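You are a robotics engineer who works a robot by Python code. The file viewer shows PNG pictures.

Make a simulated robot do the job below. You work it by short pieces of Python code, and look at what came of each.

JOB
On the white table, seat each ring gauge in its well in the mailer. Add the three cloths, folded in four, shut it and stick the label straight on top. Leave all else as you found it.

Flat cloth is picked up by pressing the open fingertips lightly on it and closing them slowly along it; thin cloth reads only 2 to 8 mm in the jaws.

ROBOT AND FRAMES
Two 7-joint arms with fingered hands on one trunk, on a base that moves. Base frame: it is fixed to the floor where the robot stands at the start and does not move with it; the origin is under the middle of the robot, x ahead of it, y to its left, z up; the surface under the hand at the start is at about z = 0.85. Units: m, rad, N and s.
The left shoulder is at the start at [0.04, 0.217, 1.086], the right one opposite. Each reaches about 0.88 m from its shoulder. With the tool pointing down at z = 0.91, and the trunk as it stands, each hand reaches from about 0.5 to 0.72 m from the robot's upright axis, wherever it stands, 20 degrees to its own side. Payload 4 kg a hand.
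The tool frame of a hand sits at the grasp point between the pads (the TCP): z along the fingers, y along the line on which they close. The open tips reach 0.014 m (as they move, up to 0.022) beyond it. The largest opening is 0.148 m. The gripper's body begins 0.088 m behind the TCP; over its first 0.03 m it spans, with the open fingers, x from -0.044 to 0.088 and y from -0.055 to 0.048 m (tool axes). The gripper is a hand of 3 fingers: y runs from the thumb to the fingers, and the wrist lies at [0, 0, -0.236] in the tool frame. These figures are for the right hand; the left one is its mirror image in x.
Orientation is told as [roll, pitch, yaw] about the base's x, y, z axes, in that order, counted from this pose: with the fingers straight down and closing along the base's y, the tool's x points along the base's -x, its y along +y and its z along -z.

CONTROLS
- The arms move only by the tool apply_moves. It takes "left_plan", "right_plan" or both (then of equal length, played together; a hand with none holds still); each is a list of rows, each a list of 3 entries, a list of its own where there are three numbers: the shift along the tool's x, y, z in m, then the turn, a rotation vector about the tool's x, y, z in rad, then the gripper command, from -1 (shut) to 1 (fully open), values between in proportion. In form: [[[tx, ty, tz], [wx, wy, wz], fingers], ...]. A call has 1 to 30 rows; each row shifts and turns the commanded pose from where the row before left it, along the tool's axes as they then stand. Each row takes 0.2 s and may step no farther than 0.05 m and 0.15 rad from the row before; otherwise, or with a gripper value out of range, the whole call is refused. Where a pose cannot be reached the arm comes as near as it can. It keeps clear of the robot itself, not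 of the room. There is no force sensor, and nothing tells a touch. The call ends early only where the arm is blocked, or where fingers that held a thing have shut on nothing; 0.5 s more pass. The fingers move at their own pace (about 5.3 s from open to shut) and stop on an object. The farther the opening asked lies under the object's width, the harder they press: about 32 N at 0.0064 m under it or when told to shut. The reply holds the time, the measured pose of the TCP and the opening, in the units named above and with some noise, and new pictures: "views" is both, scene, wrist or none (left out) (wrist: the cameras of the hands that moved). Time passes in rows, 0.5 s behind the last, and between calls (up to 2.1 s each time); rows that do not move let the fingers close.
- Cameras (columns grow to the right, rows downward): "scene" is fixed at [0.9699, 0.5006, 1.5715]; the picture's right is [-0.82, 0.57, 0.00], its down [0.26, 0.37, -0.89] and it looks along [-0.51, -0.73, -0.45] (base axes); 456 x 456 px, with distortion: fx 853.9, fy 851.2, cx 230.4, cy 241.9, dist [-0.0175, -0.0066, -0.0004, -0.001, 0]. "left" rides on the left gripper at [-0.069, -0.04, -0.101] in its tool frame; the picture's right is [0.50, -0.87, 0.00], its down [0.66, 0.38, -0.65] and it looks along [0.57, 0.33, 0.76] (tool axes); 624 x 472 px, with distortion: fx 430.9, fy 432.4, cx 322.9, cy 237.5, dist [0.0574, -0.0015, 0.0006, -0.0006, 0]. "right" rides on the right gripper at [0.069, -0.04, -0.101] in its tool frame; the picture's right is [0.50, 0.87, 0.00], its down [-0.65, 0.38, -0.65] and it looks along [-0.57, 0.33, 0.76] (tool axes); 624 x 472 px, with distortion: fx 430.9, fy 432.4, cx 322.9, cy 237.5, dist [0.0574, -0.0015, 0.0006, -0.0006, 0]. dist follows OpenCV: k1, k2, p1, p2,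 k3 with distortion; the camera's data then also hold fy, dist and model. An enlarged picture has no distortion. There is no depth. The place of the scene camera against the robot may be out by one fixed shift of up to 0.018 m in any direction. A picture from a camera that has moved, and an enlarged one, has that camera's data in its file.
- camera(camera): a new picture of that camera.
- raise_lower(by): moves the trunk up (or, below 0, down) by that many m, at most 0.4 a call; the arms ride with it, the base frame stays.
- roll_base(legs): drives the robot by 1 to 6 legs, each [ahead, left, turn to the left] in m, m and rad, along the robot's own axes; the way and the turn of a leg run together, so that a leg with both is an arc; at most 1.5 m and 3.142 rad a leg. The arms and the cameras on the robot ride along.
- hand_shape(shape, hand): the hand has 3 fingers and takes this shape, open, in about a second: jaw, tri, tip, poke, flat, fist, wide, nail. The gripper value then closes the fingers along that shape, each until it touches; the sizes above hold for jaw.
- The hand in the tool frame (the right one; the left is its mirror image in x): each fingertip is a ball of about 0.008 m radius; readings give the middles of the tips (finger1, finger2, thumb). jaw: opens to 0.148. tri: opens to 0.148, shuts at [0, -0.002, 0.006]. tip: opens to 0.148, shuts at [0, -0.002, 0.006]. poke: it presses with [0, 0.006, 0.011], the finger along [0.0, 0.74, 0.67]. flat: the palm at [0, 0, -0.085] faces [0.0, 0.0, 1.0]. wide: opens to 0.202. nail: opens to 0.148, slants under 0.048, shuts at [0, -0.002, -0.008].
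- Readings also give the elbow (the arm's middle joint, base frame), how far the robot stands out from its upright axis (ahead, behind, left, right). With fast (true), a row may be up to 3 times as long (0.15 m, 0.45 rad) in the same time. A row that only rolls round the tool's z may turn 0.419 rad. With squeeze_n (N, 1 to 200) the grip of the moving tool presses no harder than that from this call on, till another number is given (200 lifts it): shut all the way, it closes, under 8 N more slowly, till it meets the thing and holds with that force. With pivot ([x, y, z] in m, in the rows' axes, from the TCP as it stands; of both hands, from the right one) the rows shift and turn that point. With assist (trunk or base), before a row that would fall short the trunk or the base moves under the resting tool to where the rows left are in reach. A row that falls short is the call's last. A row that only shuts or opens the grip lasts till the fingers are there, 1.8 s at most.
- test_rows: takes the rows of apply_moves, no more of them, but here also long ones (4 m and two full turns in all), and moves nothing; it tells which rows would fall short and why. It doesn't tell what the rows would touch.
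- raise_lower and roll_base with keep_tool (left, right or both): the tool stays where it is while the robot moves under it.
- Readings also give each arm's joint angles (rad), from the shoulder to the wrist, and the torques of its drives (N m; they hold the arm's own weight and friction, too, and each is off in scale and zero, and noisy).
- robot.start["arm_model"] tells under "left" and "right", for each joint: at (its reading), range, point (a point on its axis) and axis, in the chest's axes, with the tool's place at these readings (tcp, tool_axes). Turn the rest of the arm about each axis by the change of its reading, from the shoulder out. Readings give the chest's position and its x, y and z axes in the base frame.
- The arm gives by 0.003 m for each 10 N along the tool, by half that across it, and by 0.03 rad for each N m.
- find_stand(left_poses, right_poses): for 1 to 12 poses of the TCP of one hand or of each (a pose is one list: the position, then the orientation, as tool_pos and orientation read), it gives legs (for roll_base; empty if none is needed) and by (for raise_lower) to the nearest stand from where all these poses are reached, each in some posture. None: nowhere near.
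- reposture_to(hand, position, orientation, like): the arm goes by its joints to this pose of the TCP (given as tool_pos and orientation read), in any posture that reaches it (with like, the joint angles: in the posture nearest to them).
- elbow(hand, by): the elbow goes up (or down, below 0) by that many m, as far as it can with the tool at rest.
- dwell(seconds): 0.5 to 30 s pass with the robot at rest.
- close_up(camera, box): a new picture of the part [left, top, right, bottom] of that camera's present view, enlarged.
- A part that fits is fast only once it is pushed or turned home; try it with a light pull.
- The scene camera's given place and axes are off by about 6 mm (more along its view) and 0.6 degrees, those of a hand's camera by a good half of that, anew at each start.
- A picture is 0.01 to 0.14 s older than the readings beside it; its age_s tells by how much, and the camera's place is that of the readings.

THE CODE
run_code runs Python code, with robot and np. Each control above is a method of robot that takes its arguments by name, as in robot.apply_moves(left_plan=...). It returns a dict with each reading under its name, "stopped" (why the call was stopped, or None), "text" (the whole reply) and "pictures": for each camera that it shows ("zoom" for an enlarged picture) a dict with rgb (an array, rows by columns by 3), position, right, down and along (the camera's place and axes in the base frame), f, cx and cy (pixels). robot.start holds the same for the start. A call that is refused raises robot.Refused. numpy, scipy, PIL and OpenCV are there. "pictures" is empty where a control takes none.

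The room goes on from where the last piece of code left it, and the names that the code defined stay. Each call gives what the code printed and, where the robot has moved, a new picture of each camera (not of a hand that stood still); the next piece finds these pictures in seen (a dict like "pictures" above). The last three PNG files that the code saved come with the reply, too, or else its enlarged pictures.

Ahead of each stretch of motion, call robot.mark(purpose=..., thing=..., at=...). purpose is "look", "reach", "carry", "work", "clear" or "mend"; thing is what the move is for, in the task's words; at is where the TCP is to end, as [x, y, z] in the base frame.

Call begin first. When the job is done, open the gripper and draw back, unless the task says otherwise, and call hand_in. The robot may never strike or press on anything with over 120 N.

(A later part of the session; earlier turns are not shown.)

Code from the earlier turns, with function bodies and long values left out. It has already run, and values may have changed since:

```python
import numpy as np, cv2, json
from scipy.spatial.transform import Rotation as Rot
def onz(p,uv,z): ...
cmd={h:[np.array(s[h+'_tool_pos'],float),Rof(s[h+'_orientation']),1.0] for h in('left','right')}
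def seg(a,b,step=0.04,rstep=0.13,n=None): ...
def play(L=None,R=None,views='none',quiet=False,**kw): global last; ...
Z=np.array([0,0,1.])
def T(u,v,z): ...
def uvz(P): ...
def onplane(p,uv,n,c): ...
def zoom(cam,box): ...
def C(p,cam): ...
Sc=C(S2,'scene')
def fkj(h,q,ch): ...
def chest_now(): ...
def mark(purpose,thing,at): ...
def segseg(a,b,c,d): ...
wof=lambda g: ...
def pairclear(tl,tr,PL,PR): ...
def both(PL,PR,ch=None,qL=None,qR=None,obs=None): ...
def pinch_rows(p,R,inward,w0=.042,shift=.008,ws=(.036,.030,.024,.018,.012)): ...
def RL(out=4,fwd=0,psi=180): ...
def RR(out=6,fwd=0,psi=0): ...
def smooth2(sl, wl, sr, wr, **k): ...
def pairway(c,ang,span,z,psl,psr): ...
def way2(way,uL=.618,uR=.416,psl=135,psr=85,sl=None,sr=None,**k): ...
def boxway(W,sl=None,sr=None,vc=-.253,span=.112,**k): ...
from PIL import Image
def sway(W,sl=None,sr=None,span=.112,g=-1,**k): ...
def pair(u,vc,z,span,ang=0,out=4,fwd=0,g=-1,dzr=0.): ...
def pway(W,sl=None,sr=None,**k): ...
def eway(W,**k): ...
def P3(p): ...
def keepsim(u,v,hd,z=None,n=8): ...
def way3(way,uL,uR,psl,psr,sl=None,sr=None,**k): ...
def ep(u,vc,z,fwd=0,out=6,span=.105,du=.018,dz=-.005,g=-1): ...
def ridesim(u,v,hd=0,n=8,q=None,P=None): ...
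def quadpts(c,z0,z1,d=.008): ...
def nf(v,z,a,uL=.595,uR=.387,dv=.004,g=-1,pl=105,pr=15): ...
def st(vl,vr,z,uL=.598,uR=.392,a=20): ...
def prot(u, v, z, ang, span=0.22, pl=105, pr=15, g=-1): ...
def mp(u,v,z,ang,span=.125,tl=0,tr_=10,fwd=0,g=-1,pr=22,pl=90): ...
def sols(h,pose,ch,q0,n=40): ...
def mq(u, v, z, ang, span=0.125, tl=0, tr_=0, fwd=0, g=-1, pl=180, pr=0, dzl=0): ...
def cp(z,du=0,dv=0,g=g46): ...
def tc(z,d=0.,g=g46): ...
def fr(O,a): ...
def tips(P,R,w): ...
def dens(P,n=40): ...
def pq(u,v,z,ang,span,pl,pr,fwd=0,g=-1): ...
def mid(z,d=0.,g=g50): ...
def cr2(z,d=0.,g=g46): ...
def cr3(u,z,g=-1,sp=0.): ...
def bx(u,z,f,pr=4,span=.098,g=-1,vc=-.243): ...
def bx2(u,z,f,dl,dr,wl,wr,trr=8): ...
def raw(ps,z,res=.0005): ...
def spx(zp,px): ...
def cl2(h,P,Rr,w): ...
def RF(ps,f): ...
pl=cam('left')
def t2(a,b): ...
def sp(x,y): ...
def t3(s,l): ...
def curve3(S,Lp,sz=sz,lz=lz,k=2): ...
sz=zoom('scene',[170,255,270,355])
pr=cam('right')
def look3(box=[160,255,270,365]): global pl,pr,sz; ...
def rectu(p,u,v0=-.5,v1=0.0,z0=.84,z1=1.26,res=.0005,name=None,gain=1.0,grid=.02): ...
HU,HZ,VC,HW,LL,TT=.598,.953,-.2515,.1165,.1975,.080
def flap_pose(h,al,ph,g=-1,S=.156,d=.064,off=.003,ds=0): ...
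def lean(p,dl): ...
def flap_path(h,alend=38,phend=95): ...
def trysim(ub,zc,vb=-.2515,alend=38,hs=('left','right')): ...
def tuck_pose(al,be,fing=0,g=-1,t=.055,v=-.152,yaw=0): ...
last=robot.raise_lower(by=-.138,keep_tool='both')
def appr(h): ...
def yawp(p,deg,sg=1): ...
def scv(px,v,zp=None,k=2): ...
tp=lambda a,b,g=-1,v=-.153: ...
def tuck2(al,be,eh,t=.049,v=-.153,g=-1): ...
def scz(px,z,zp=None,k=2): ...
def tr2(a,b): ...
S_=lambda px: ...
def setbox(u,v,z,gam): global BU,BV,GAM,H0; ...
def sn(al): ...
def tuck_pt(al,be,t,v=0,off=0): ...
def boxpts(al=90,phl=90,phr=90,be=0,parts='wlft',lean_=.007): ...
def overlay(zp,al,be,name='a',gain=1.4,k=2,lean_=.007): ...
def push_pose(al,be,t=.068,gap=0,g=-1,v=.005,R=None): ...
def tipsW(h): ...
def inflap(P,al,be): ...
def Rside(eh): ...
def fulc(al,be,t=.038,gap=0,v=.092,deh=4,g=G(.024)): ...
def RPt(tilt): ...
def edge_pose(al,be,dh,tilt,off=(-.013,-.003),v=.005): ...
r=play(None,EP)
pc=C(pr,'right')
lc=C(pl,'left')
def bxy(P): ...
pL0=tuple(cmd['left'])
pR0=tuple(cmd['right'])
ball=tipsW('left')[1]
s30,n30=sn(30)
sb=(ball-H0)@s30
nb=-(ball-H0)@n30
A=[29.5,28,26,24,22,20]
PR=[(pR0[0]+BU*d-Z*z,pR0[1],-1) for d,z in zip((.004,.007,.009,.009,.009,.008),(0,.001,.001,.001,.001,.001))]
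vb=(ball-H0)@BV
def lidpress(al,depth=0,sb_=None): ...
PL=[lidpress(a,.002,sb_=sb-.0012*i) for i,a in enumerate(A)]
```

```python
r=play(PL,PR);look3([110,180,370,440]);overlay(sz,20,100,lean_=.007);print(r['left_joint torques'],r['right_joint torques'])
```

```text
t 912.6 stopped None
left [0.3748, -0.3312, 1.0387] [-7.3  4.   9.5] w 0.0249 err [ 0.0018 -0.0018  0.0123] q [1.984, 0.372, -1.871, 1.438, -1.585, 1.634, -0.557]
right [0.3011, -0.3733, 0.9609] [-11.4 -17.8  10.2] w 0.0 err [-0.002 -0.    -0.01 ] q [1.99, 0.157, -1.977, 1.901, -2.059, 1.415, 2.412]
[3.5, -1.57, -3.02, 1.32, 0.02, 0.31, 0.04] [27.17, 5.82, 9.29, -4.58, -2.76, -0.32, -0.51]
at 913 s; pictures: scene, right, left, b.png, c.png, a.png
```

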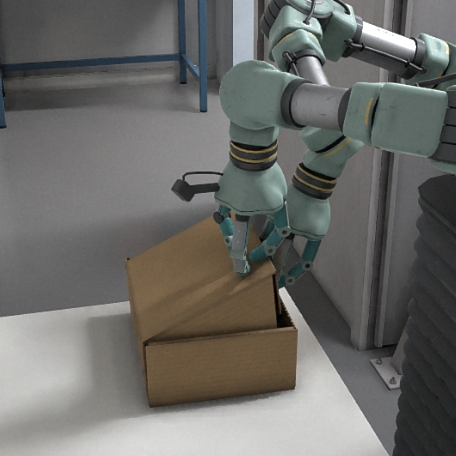

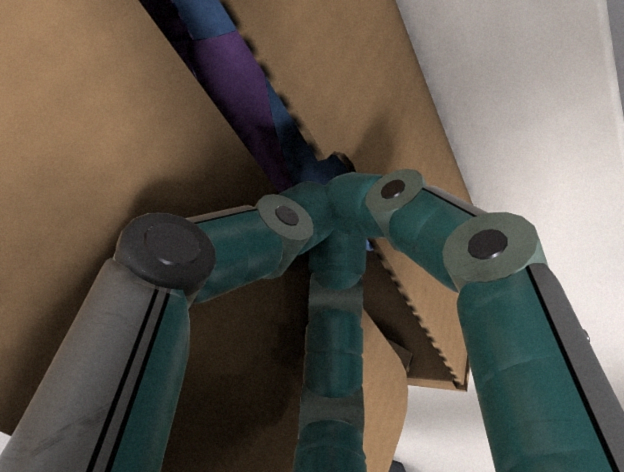

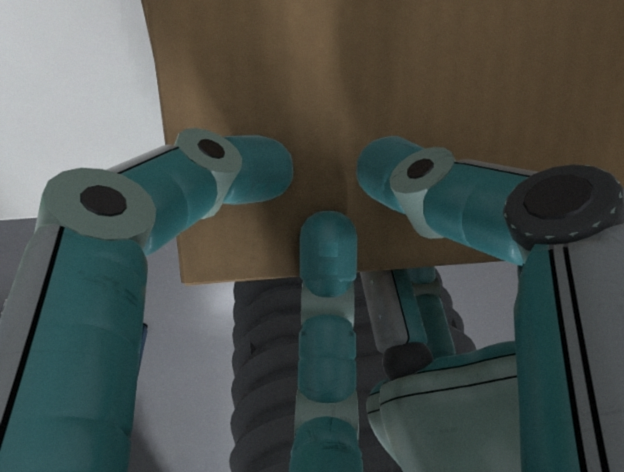

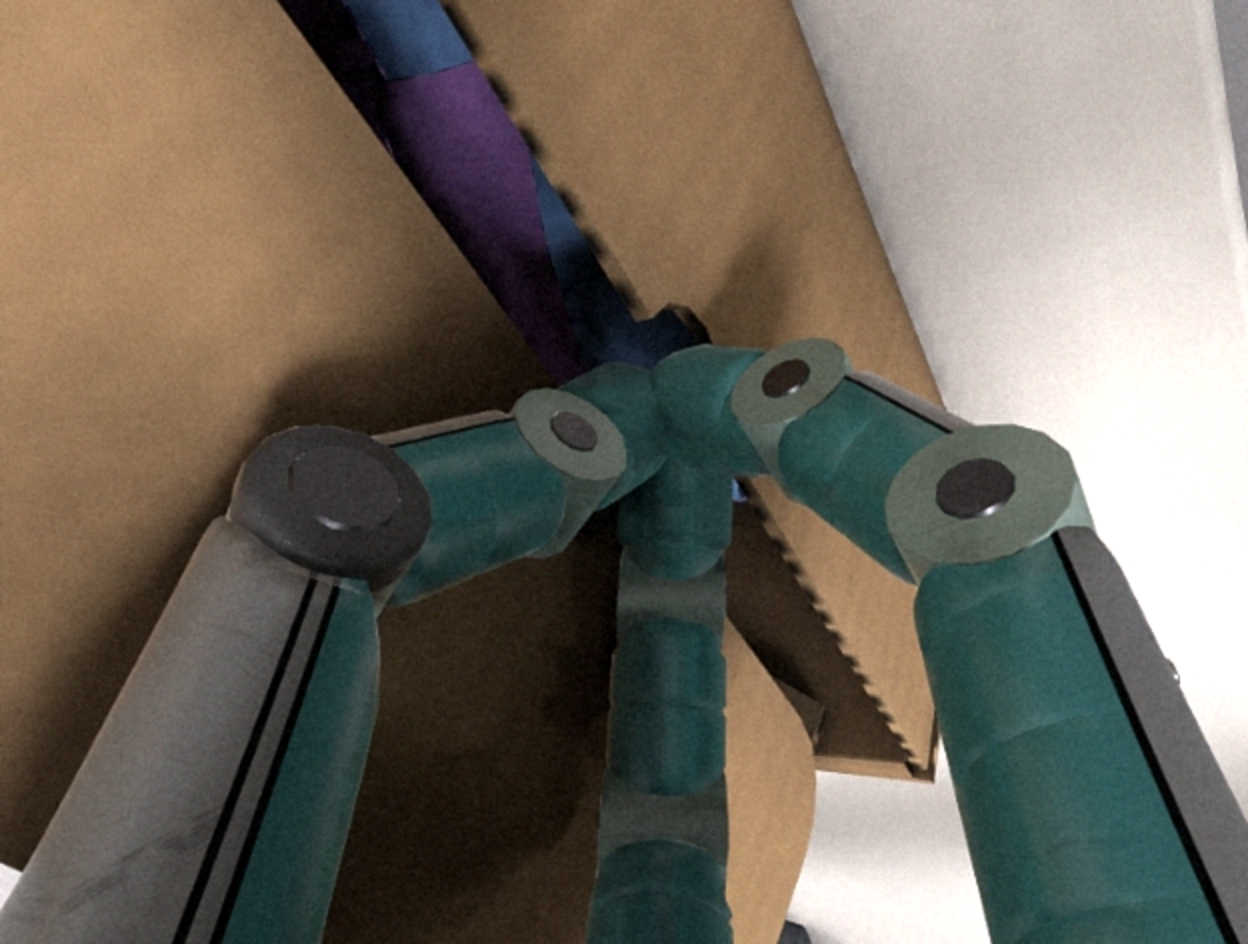

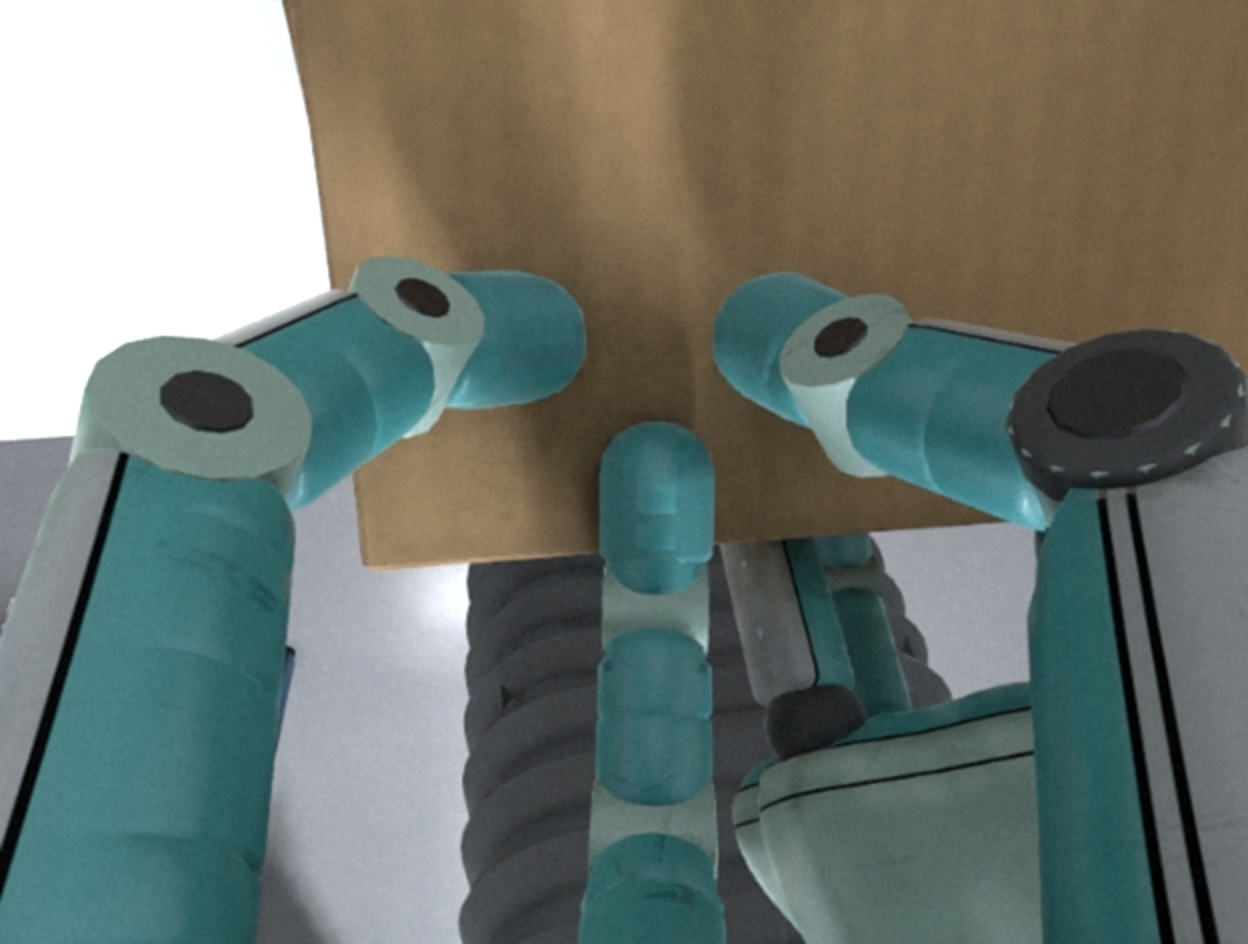

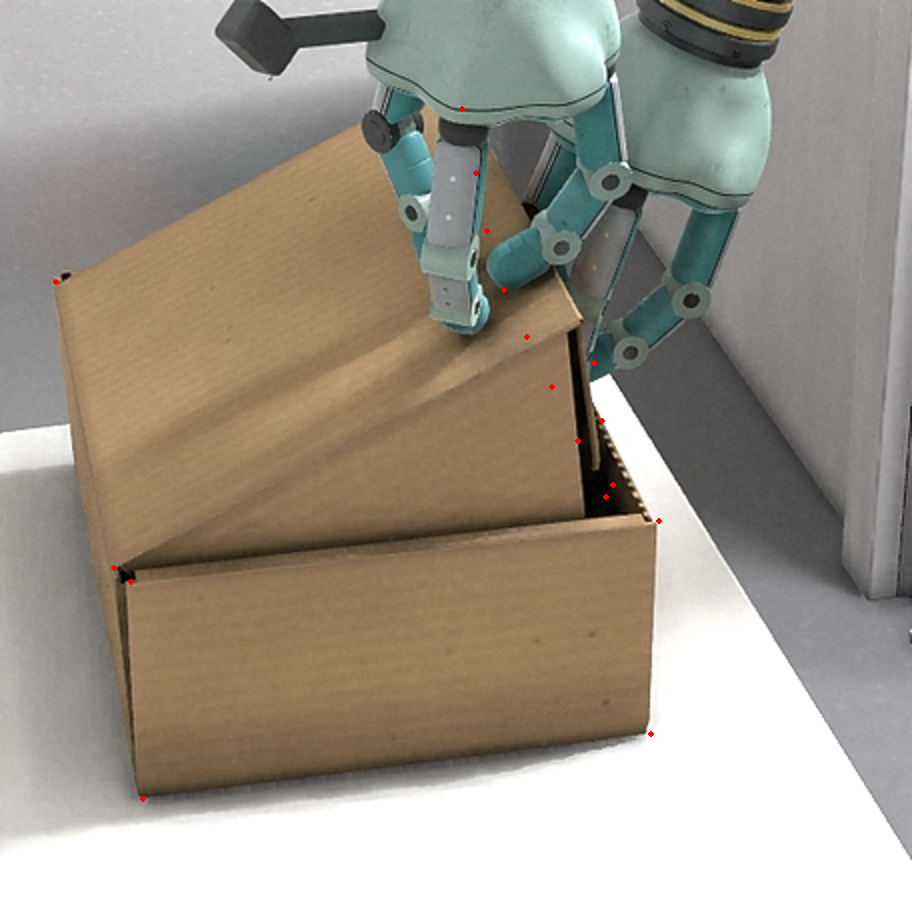

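```python
def force(h,dt):
    p,r_,pts,J=fkj(h,np.array(last[h+'_joint angles']),chest_now())
    F,res,_,_=np.linalg.lstsq(J[:3].T,np.array(dt),rcond=None);return uvz(F).round(1),(np.array(dt)-J[:3].T@F).round(1)
print('right',force('right',np.array(last['right_joint torques'])-[19.18,3.22,4.8,-.96,-1.02,-.12,-.35]))
print('right prior',force('right',np.array([19.18,3.22,4.8,-.96,-1.02,-.12,-.35])-[17.0,3.3,5.3,0,-.4,-.3,-.4]))
print('left',force('left',np.array(last['left_joint torques'])-[12.0,0.5,6.5,-1.2,-.1,-.1,.05]))
pc=C(pr,'right');lc=C(pl,'left')
print('crease',tr2(S_((582,319)),(lc,np.array((364,567))/2)))
for px in((285,5),(565,385),(728,620)): print('edge',[bxy(onz(pc,np.array(px)/2,z)) for z in(.952,.957)])
print('scene corner',bxy(onplane(Sc,spx(sz,np.array((598,468))/2),BV,H0@BV+.098)))
print([bxy(p) for p in tipsW('right')],[bxy(p) for p in tipsW('left')],last['right_fingertips'])
z3=zoom('right',[230,130,410,290]);Image.fromarray(np.clip(z3['rgb']*2.6,0,255).astype(np.uint8)).resize((1248,942)).save('a.png')
z1=zoom('scene',[255,250,320,315]);Image.fromarray(np.clip(z1['rgb']*1.8,0,255).astype(np.uint8)).resize((912,912)).save('b.png')
z3=zoom('left',[300,240,480,440]);Image.fromarray(np.clip(z3['rgb']*2.2,0,255).astype(np.uint8)).resize((1248,942)).save('c.png')
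```

```text
right (array([ 3.8, -0.3, 16.8]), array([-0.2,  0.2,  0.3, -0.3,  0.3,  0.1, -0.2]))
right prior (array([ 1.8, -0.8,  2.6]), array([ 0.7, -0.9, -0.8, -0. , -0.1,  0.1,  0. ]))
left (array([ -1.2,   2.1, -20.3]), array([ 1.8, -1.6, -2.7, -0.1,  0.5, -0.3, -0. ]))
crease (array([ 0.4392, -0.1343,  1.0361]), np.float64(0.0))
edge [array([-0.1888, -0.0656,  0.952 ]), array([-0.1937, -0.0658,  0.957 ])]
edge [array([-0.1891, -0.0045,  0.952 ]), array([-0.194 , -0.0081,  0.957 ])]
edge [array([-0.1872,  0.0614,  0.952 ]), array([-0.1922,  0.0541,  0.957 ])]
scene corner [-0.1937  0.098   0.958 ]
[array([-0.2085,  0.0023,  0.9542]), array([-0.2035,  0.0095,  0.9564]), array([-0.2002,  0.0004,  0.9576])] [array([-0.1434,  0.0866,  1.0299]), array([-0.1624,  0.0694,  1.0378]), array([-0.1413,  0.0534,  1.0354])] [[0.0069, 0.0024, 0.0044], [-0.0015, 0.0057, 0.0042], [0.0002, -0.0039, 0.0043]]
at 913 s; pictures: a.png, b.png, c.png
```

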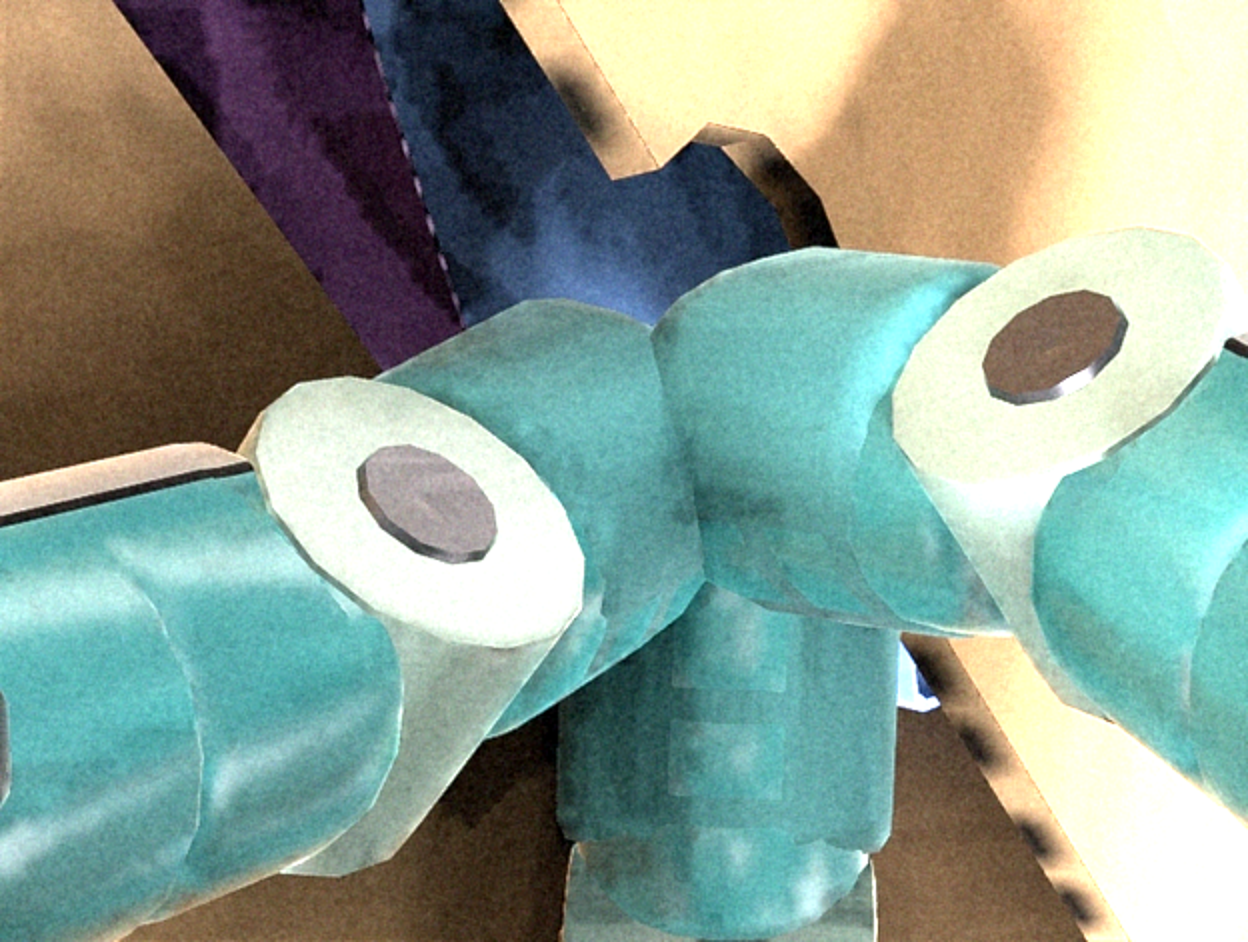

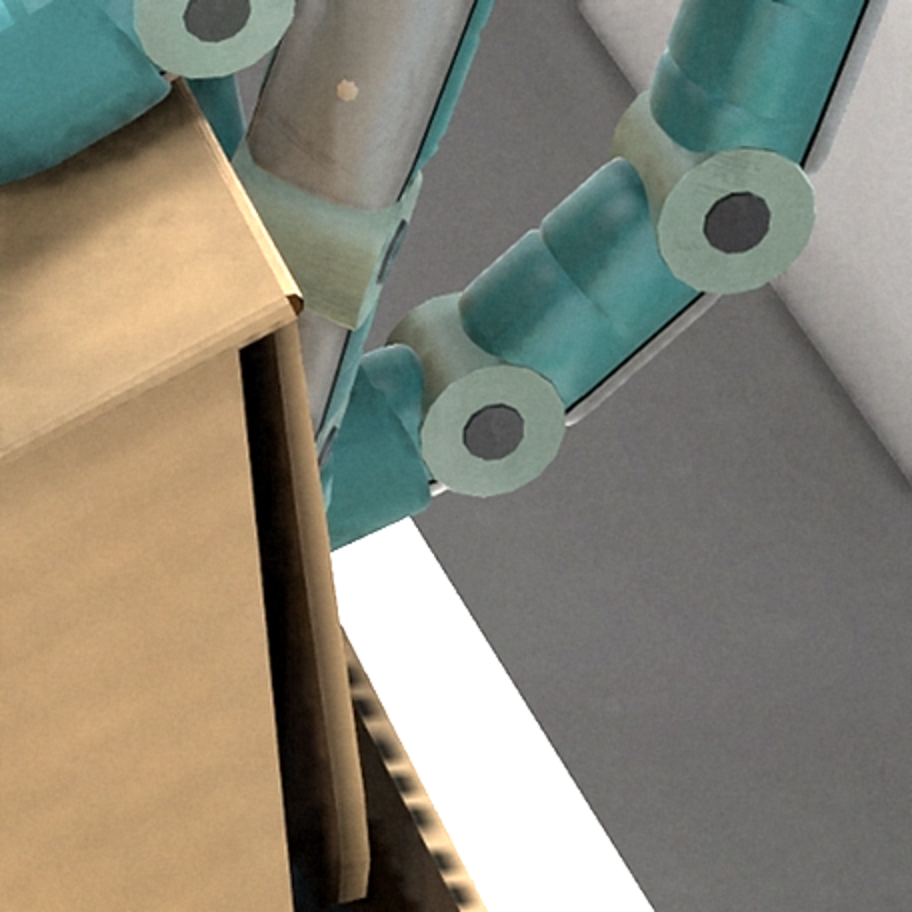

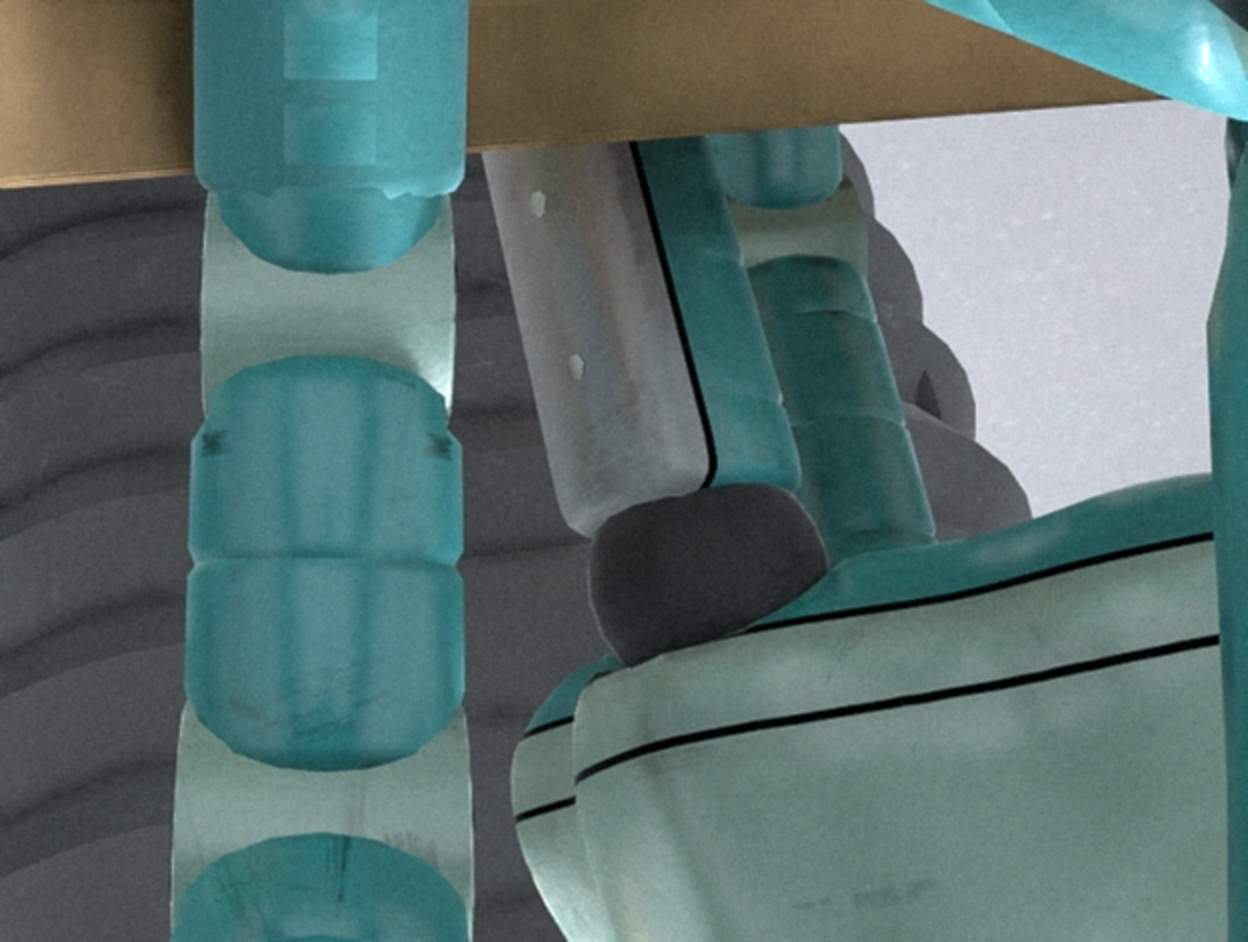

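```python
pLm=np.array(last['left_tool_pos']);pRm=np.array(last['right_tool_pos'])
L0=tuple(cmd['left']);R0=tuple(cmd['right'])
L1=(L0[0]+Z*.0145,L0[1],L0[2]);R1_=(R0[0]-Z*.006-BU*.001,R0[1],-1)
tw=tipsW('right');piv=(tw[1]+tw[2])/2+BU*.003+Z*.011
Q=Rot.from_rotvec(BU*np.radians(9)).as_matrix()@Rot.from_rotvec(BV*np.radians(12)).as_matrix()
R2_=(piv+Q@(R1_[0]-piv),Q@R0[1],-1)
zt=R2_[1][:,2];print('tool dir',zt@BU,zt@BV,bxy(R1_[0]),bxy(R2_[0]))
PL=seg(L0,L1,n=2)+[L1]*4;PR=seg(R0,R1_,n=2)+seg(R1_,R2_,n=4)
o=both(PL,PR,obs=boxpts(parts='w'))
Ld=(L1[0]-Z*.03-BU*.008,L1[1],L1[2]);o=both(seg(L1,Ld,n=3),[R2_]*3,qL=o[0][-1][0],qR=o[1][-1][0],obs=boxpts(parts='w'))
```

```text
tool dir 0.17364817766693044 0.1540578740099366 [-0.2026  0.0046  0.9649] [-0.2031  0.005   0.9658]
left rows 6 err 0.0001 box (0.072, 'fing', 0) wall (0.344, 'cam', 0) q [ 1.98  0.36 -1.88  1.42 -1.58  1.64 -0.57] elb [0.29 0.07 1.28]
right rows 6 err 0.0 box (-0.004, 'fing', 1) wall (0.462, 'fing', 0) q [ 1.9   0.29 -1.88  1.8  -1.85  1.34  2.2 ] elb [ 0.3  -0.54  1.26]
pair (0.019, 'fing', 'prox', 0)
left rows 3 err 0.0 box (0.05, 'fing', 2) wall (0.347, 'cam', 0) q [ 1.94  0.38 -1.88  1.49 -1.61  1.58 -0.49] elb [0.29 0.08 1.27]
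right rows 3 err 0.0 box (-0.002, 'fing', 0) wall (0.462, 'fing', 0) q [ 1.9   0.29 -1.88  1.8  -1.85  1.34  2.2 ] elb [ 0.3  -0.54  1.26]
pair (0.017, 'fing', 'prox', 2)
at 913 s; pictures: none, as the robot has not moved
```

```python
mark('mend','mailer tuck flap caught on fingertips',R2_[0])
r=play(PL,PR);look3([200,200,340,340]);print(r['left_joint torques'],r['right_joint torques'])
print([bxy(p) for p in tipsW('right')],last['right_fingertips'])
```

```text
t 914.6 stopped None
left [0.3718, -0.3298, 1.0412] [-6.9  4.2  9.4] w 0.0261 err [-0.0012 -0.0004  0.0003] q [1.99, 0.372, -1.871, 1.44, -1.581, 1.642, -0.559]
right [0.3017, -0.3729, 0.9655] [  2.2 -13.5   7.1] w 0.0 err [-0.0001 -0.0005 -0.0003] q [1.908, 0.283, -1.874, 1.819, -1.869, 1.347, 2.222]
[11.49, 1.92, 5.79, -2.57, -0.7, -0.97, -0.01] [18.59, 2.39, 5.7, -0.9, -0.82, -0.51, -0.55]
[array([-0.2099,  0.0033,  0.958 ]), array([-0.2051,  0.0113,  0.9615]), array([-0.2002,  0.0017,  0.9605])] [[0.0081, 0.0022, 0.0059], [-0.0006, 0.0068, 0.0045], [0.0001, -0.004, 0.005]]
at 915 s; pictures: scene, right, left, a.png, b.png, c.png
```

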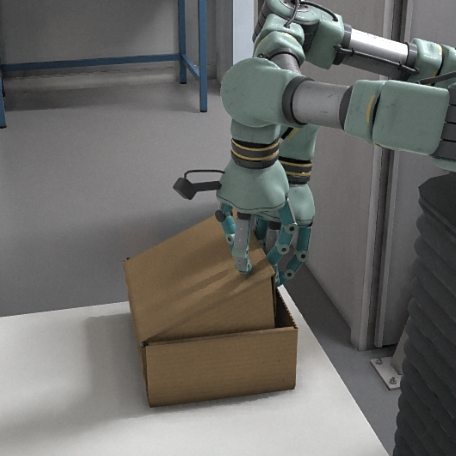

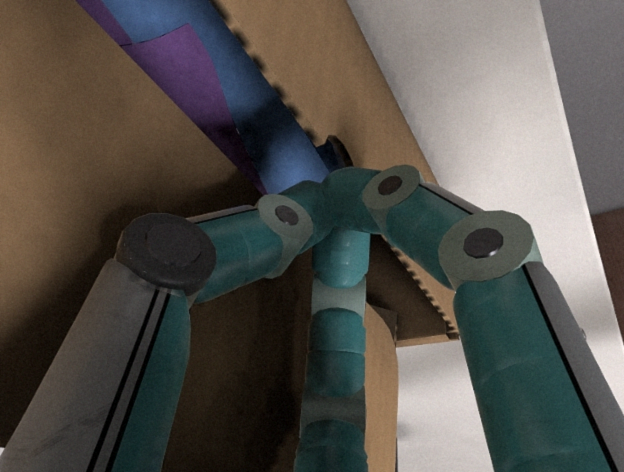

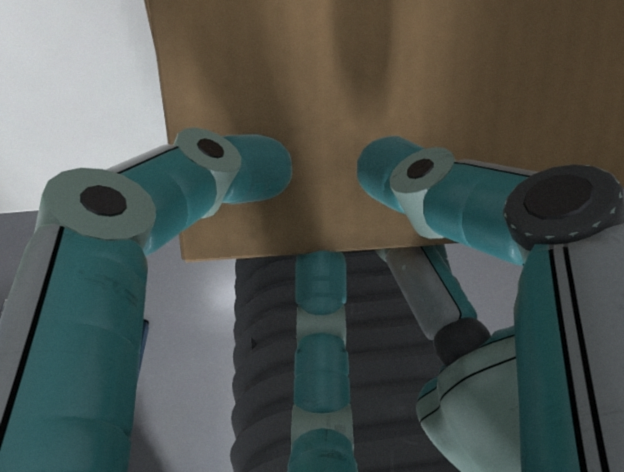

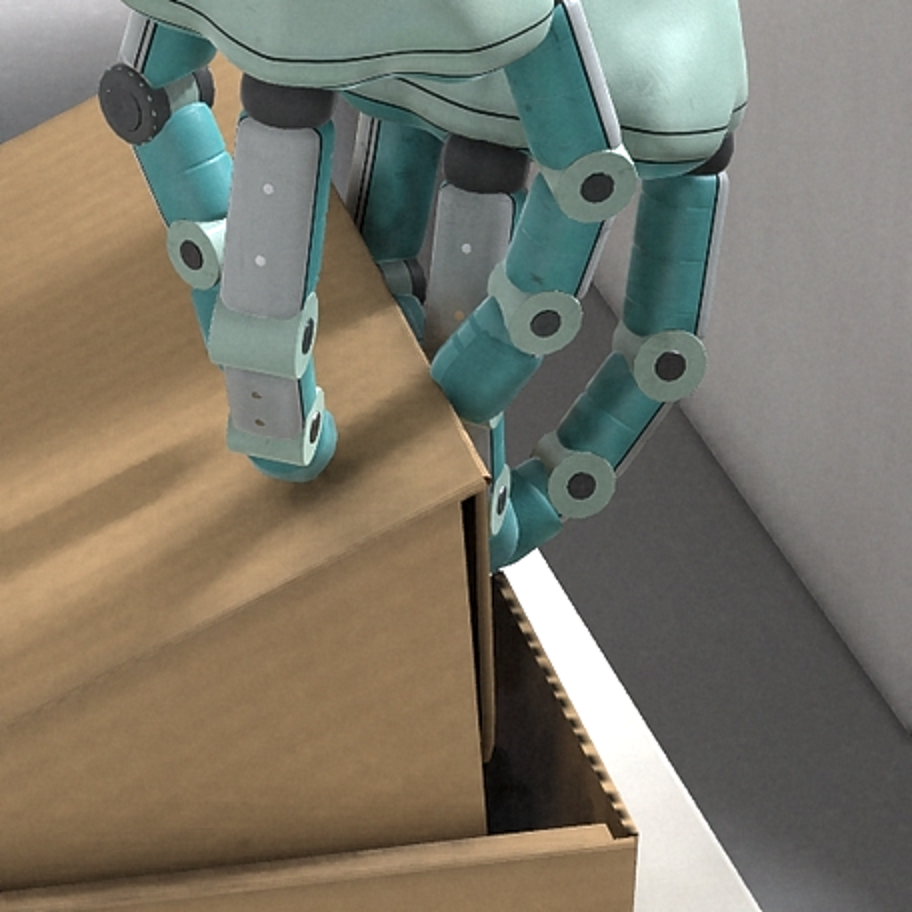

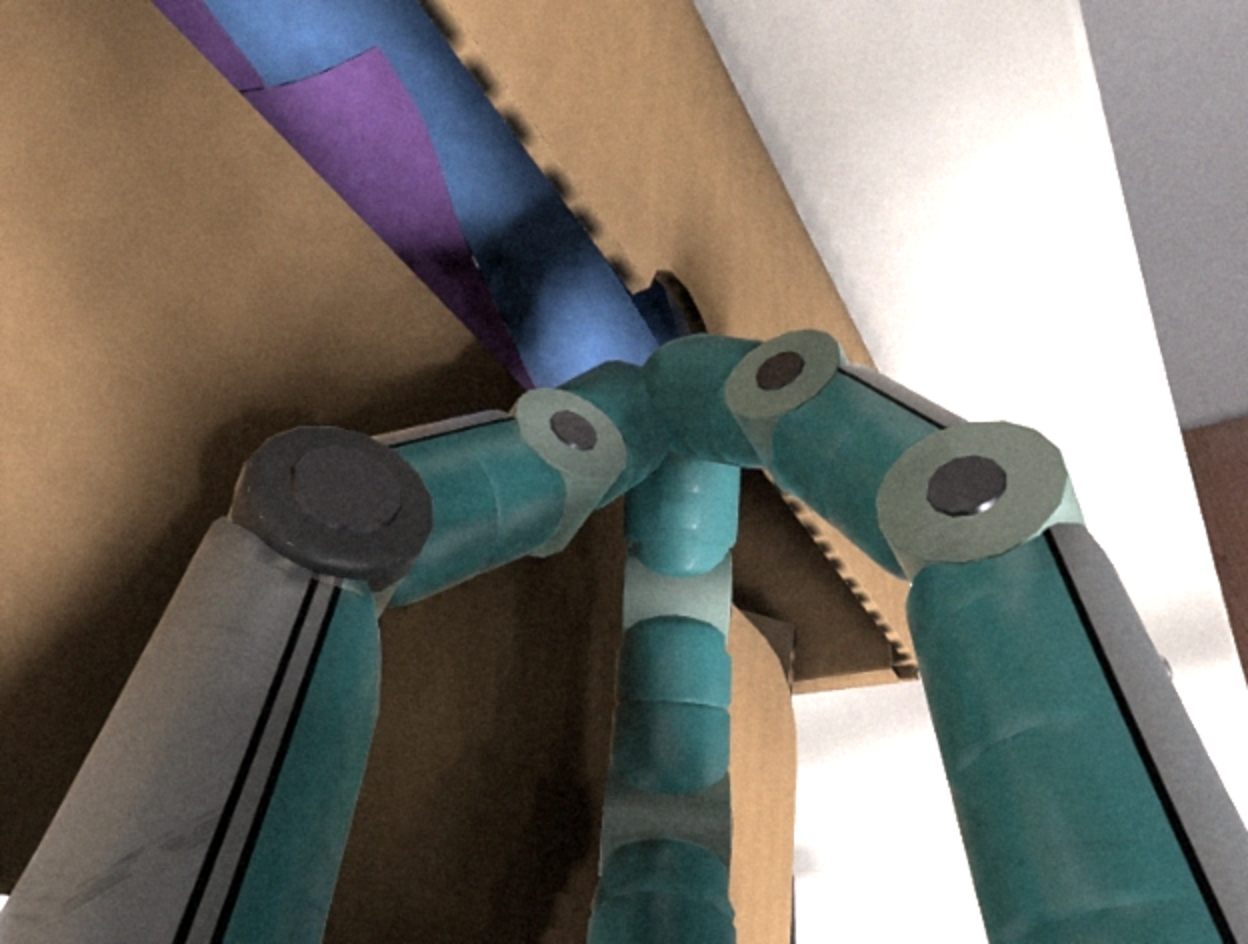

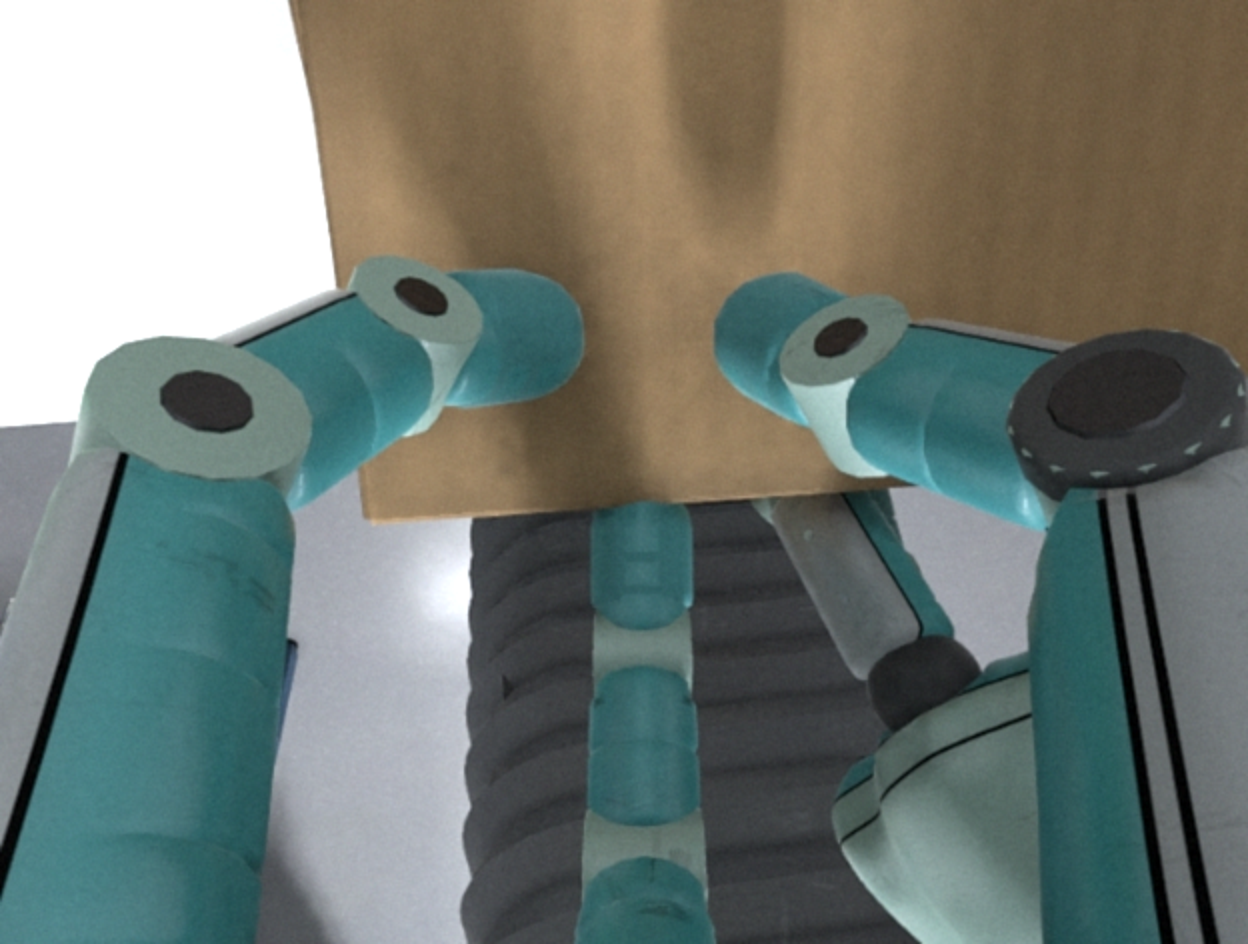

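```python
pc=C(pr,'right');lc=C(pl,'left')
cL=tr2(S_((487,478)),(lc,np.array((368,519))/2));print('crease',cL,bxy(T(*cL[0])))
for px in((158,5),(350,200),(533,385),(735,606)): print('edge',[bxy(onz(pc,np.array(px)/2,z)) for z in(.954,.959)])
for px in((440,20),(625,270),(800,510),(900,672)): print('rim',bxy(onz(pc,np.array(px)/2,.951)))
print('scene corner',bxy(onplane(Sc,spx(sz,np.array((490,760))/2),BV,H0@BV+.098)))
print([bxy(p) for p in tipsW('left')])
z2=zoom('scene',[110,180,370,440]);overlay(z2,26,110,lean_=.007)
z1=zoom('scene',[120,320,210,410]);Image.fromarray(np.clip(z1['rgb']*1.4,0,255).astype(np.uint8)).resize((912,912)).save('b.png')
```

```text
crease (array([ 0.4408, -0.135 ,  1.0325]), np.float64(0.0002)) [-0.1792  0.1156  1.0325]
edge [array([-0.1854, -0.0707,  0.954 ]), array([-0.1895, -0.0712,  0.959 ])]
edge [array([-0.1858, -0.0439,  0.954 ]), array([-0.1899, -0.0459,  0.959 ])]
edge [array([-0.1867, -0.0051,  0.954 ]), array([-0.1907, -0.0092,  0.959 ])]
edge [array([-0.1851,  0.0735,  0.954 ]), array([-0.1892,  0.065 ,  0.959 ])]
rim [-0.2101 -0.055   0.951 ]
rim [-0.2106 -0.0166  0.951 ]
rim [-0.2107  0.0482  0.951 ]
rim [-0.2064  0.1242  0.951 ]
scene corner [-0.186   0.098   0.9539]
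[array([-0.1467,  0.0868,  1.0325]), array([-0.1855,  0.0701,  1.0336]), array([-0.1447,  0.0536,  1.0378])]
at 915 s; pictures: a.png, b.png
```

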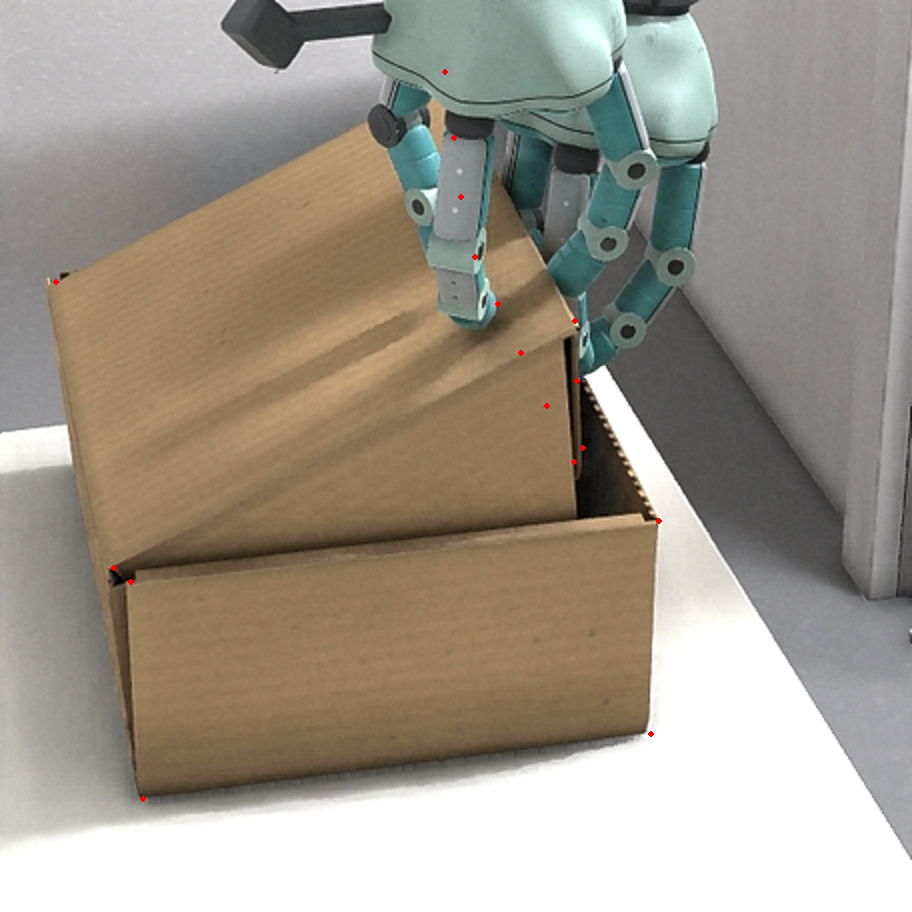

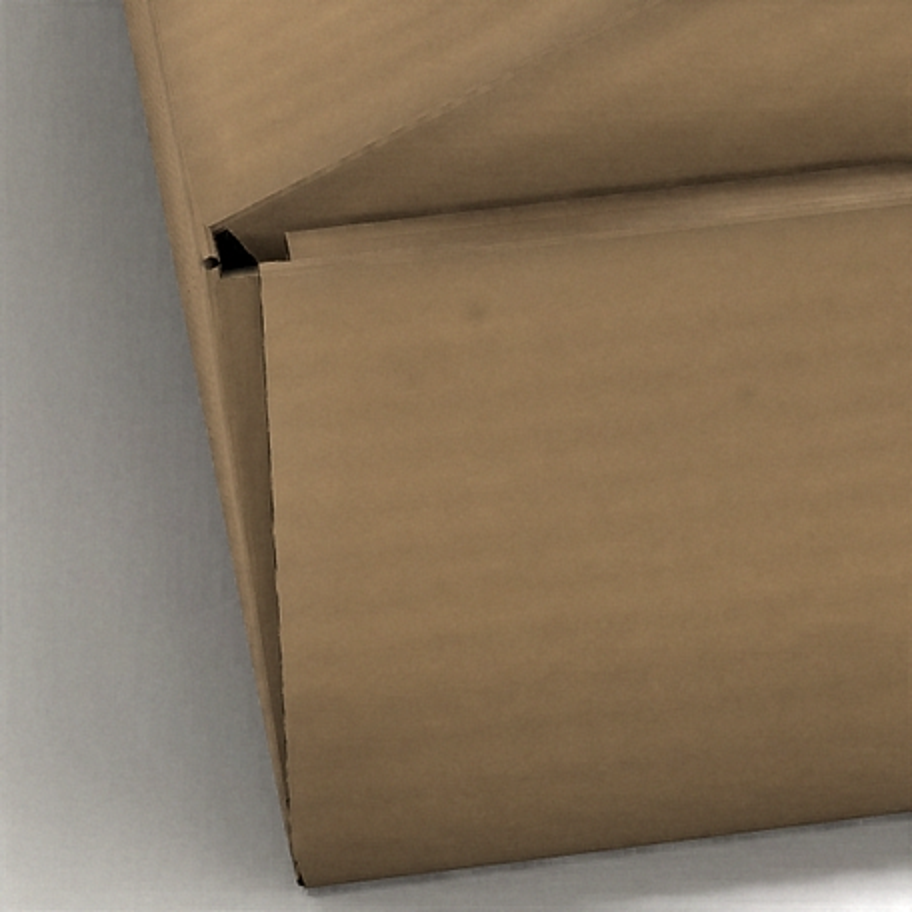

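```python
L0=tuple(cmd['left']);R0=tuple(cmd['right'])
PL=[(L0[0]-Z*z-BU*x,L0[1],L0[2]) for z,x in((.004,.001),(.009,.002),(.014,.004),(.019,.005),(.023,.006))]
PR=[(R0[0]+Z*z-BU*x,R0[1],-1) for z,x in((.001,.001),(.002,.003),(.003,.005),(.004,.006),(.004,.007))]
o=both(PL,PR,obs=boxpts(parts='w'))
mark('work','mailer lid: tuck in and press shut',PL[-1][0])
r=play(PL,PR);look3([200,200,340,340]);print(r['left_joint torques'],r['right_joint torques'])
```

```text
left rows 5 err 0.0001 box (0.058, 'fing', 4) wall (0.345, 'cam', 0) q [ 1.95  0.38 -1.88  1.47 -1.6   1.59 -0.51] elb [0.29 0.08 1.27]
right rows 5 err 0.0 box (-0.0, 'fing', 0) wall (0.463, 'fing', 0) q [ 1.91  0.29 -1.87  1.83 -1.86  1.35  2.21] elb [ 0.3  -0.54  1.26]
pair (0.018, 'fing', 'prox', 3)
t 917.1 stopped None
left [0.3646, -0.3276, 1.0201] [-6.8  4.3  9.2] w 0.0244 err [-0.0029 -0.0005  0.0022] q [1.958, 0.387, -1.873, 1.496, -1.6, 1.6, -0.506]
right [0.2961, -0.3701, 0.9691] [  2.6 -13.3   7.3] w 0.0032 err [ 0.0007 -0.0004 -0.0007] q [1.911, 0.288, -1.864, 1.833, -1.862, 1.353, 2.225]
[11.08, 1.99, 4.77, -3.6, -1.88, -1.78, 0.13] [18.69, 1.49, 6.26, 0.24, -0.28, -0.36, -0.38]
at 917 s; pictures: scene, right, left, a.png, b.png, c.png
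```

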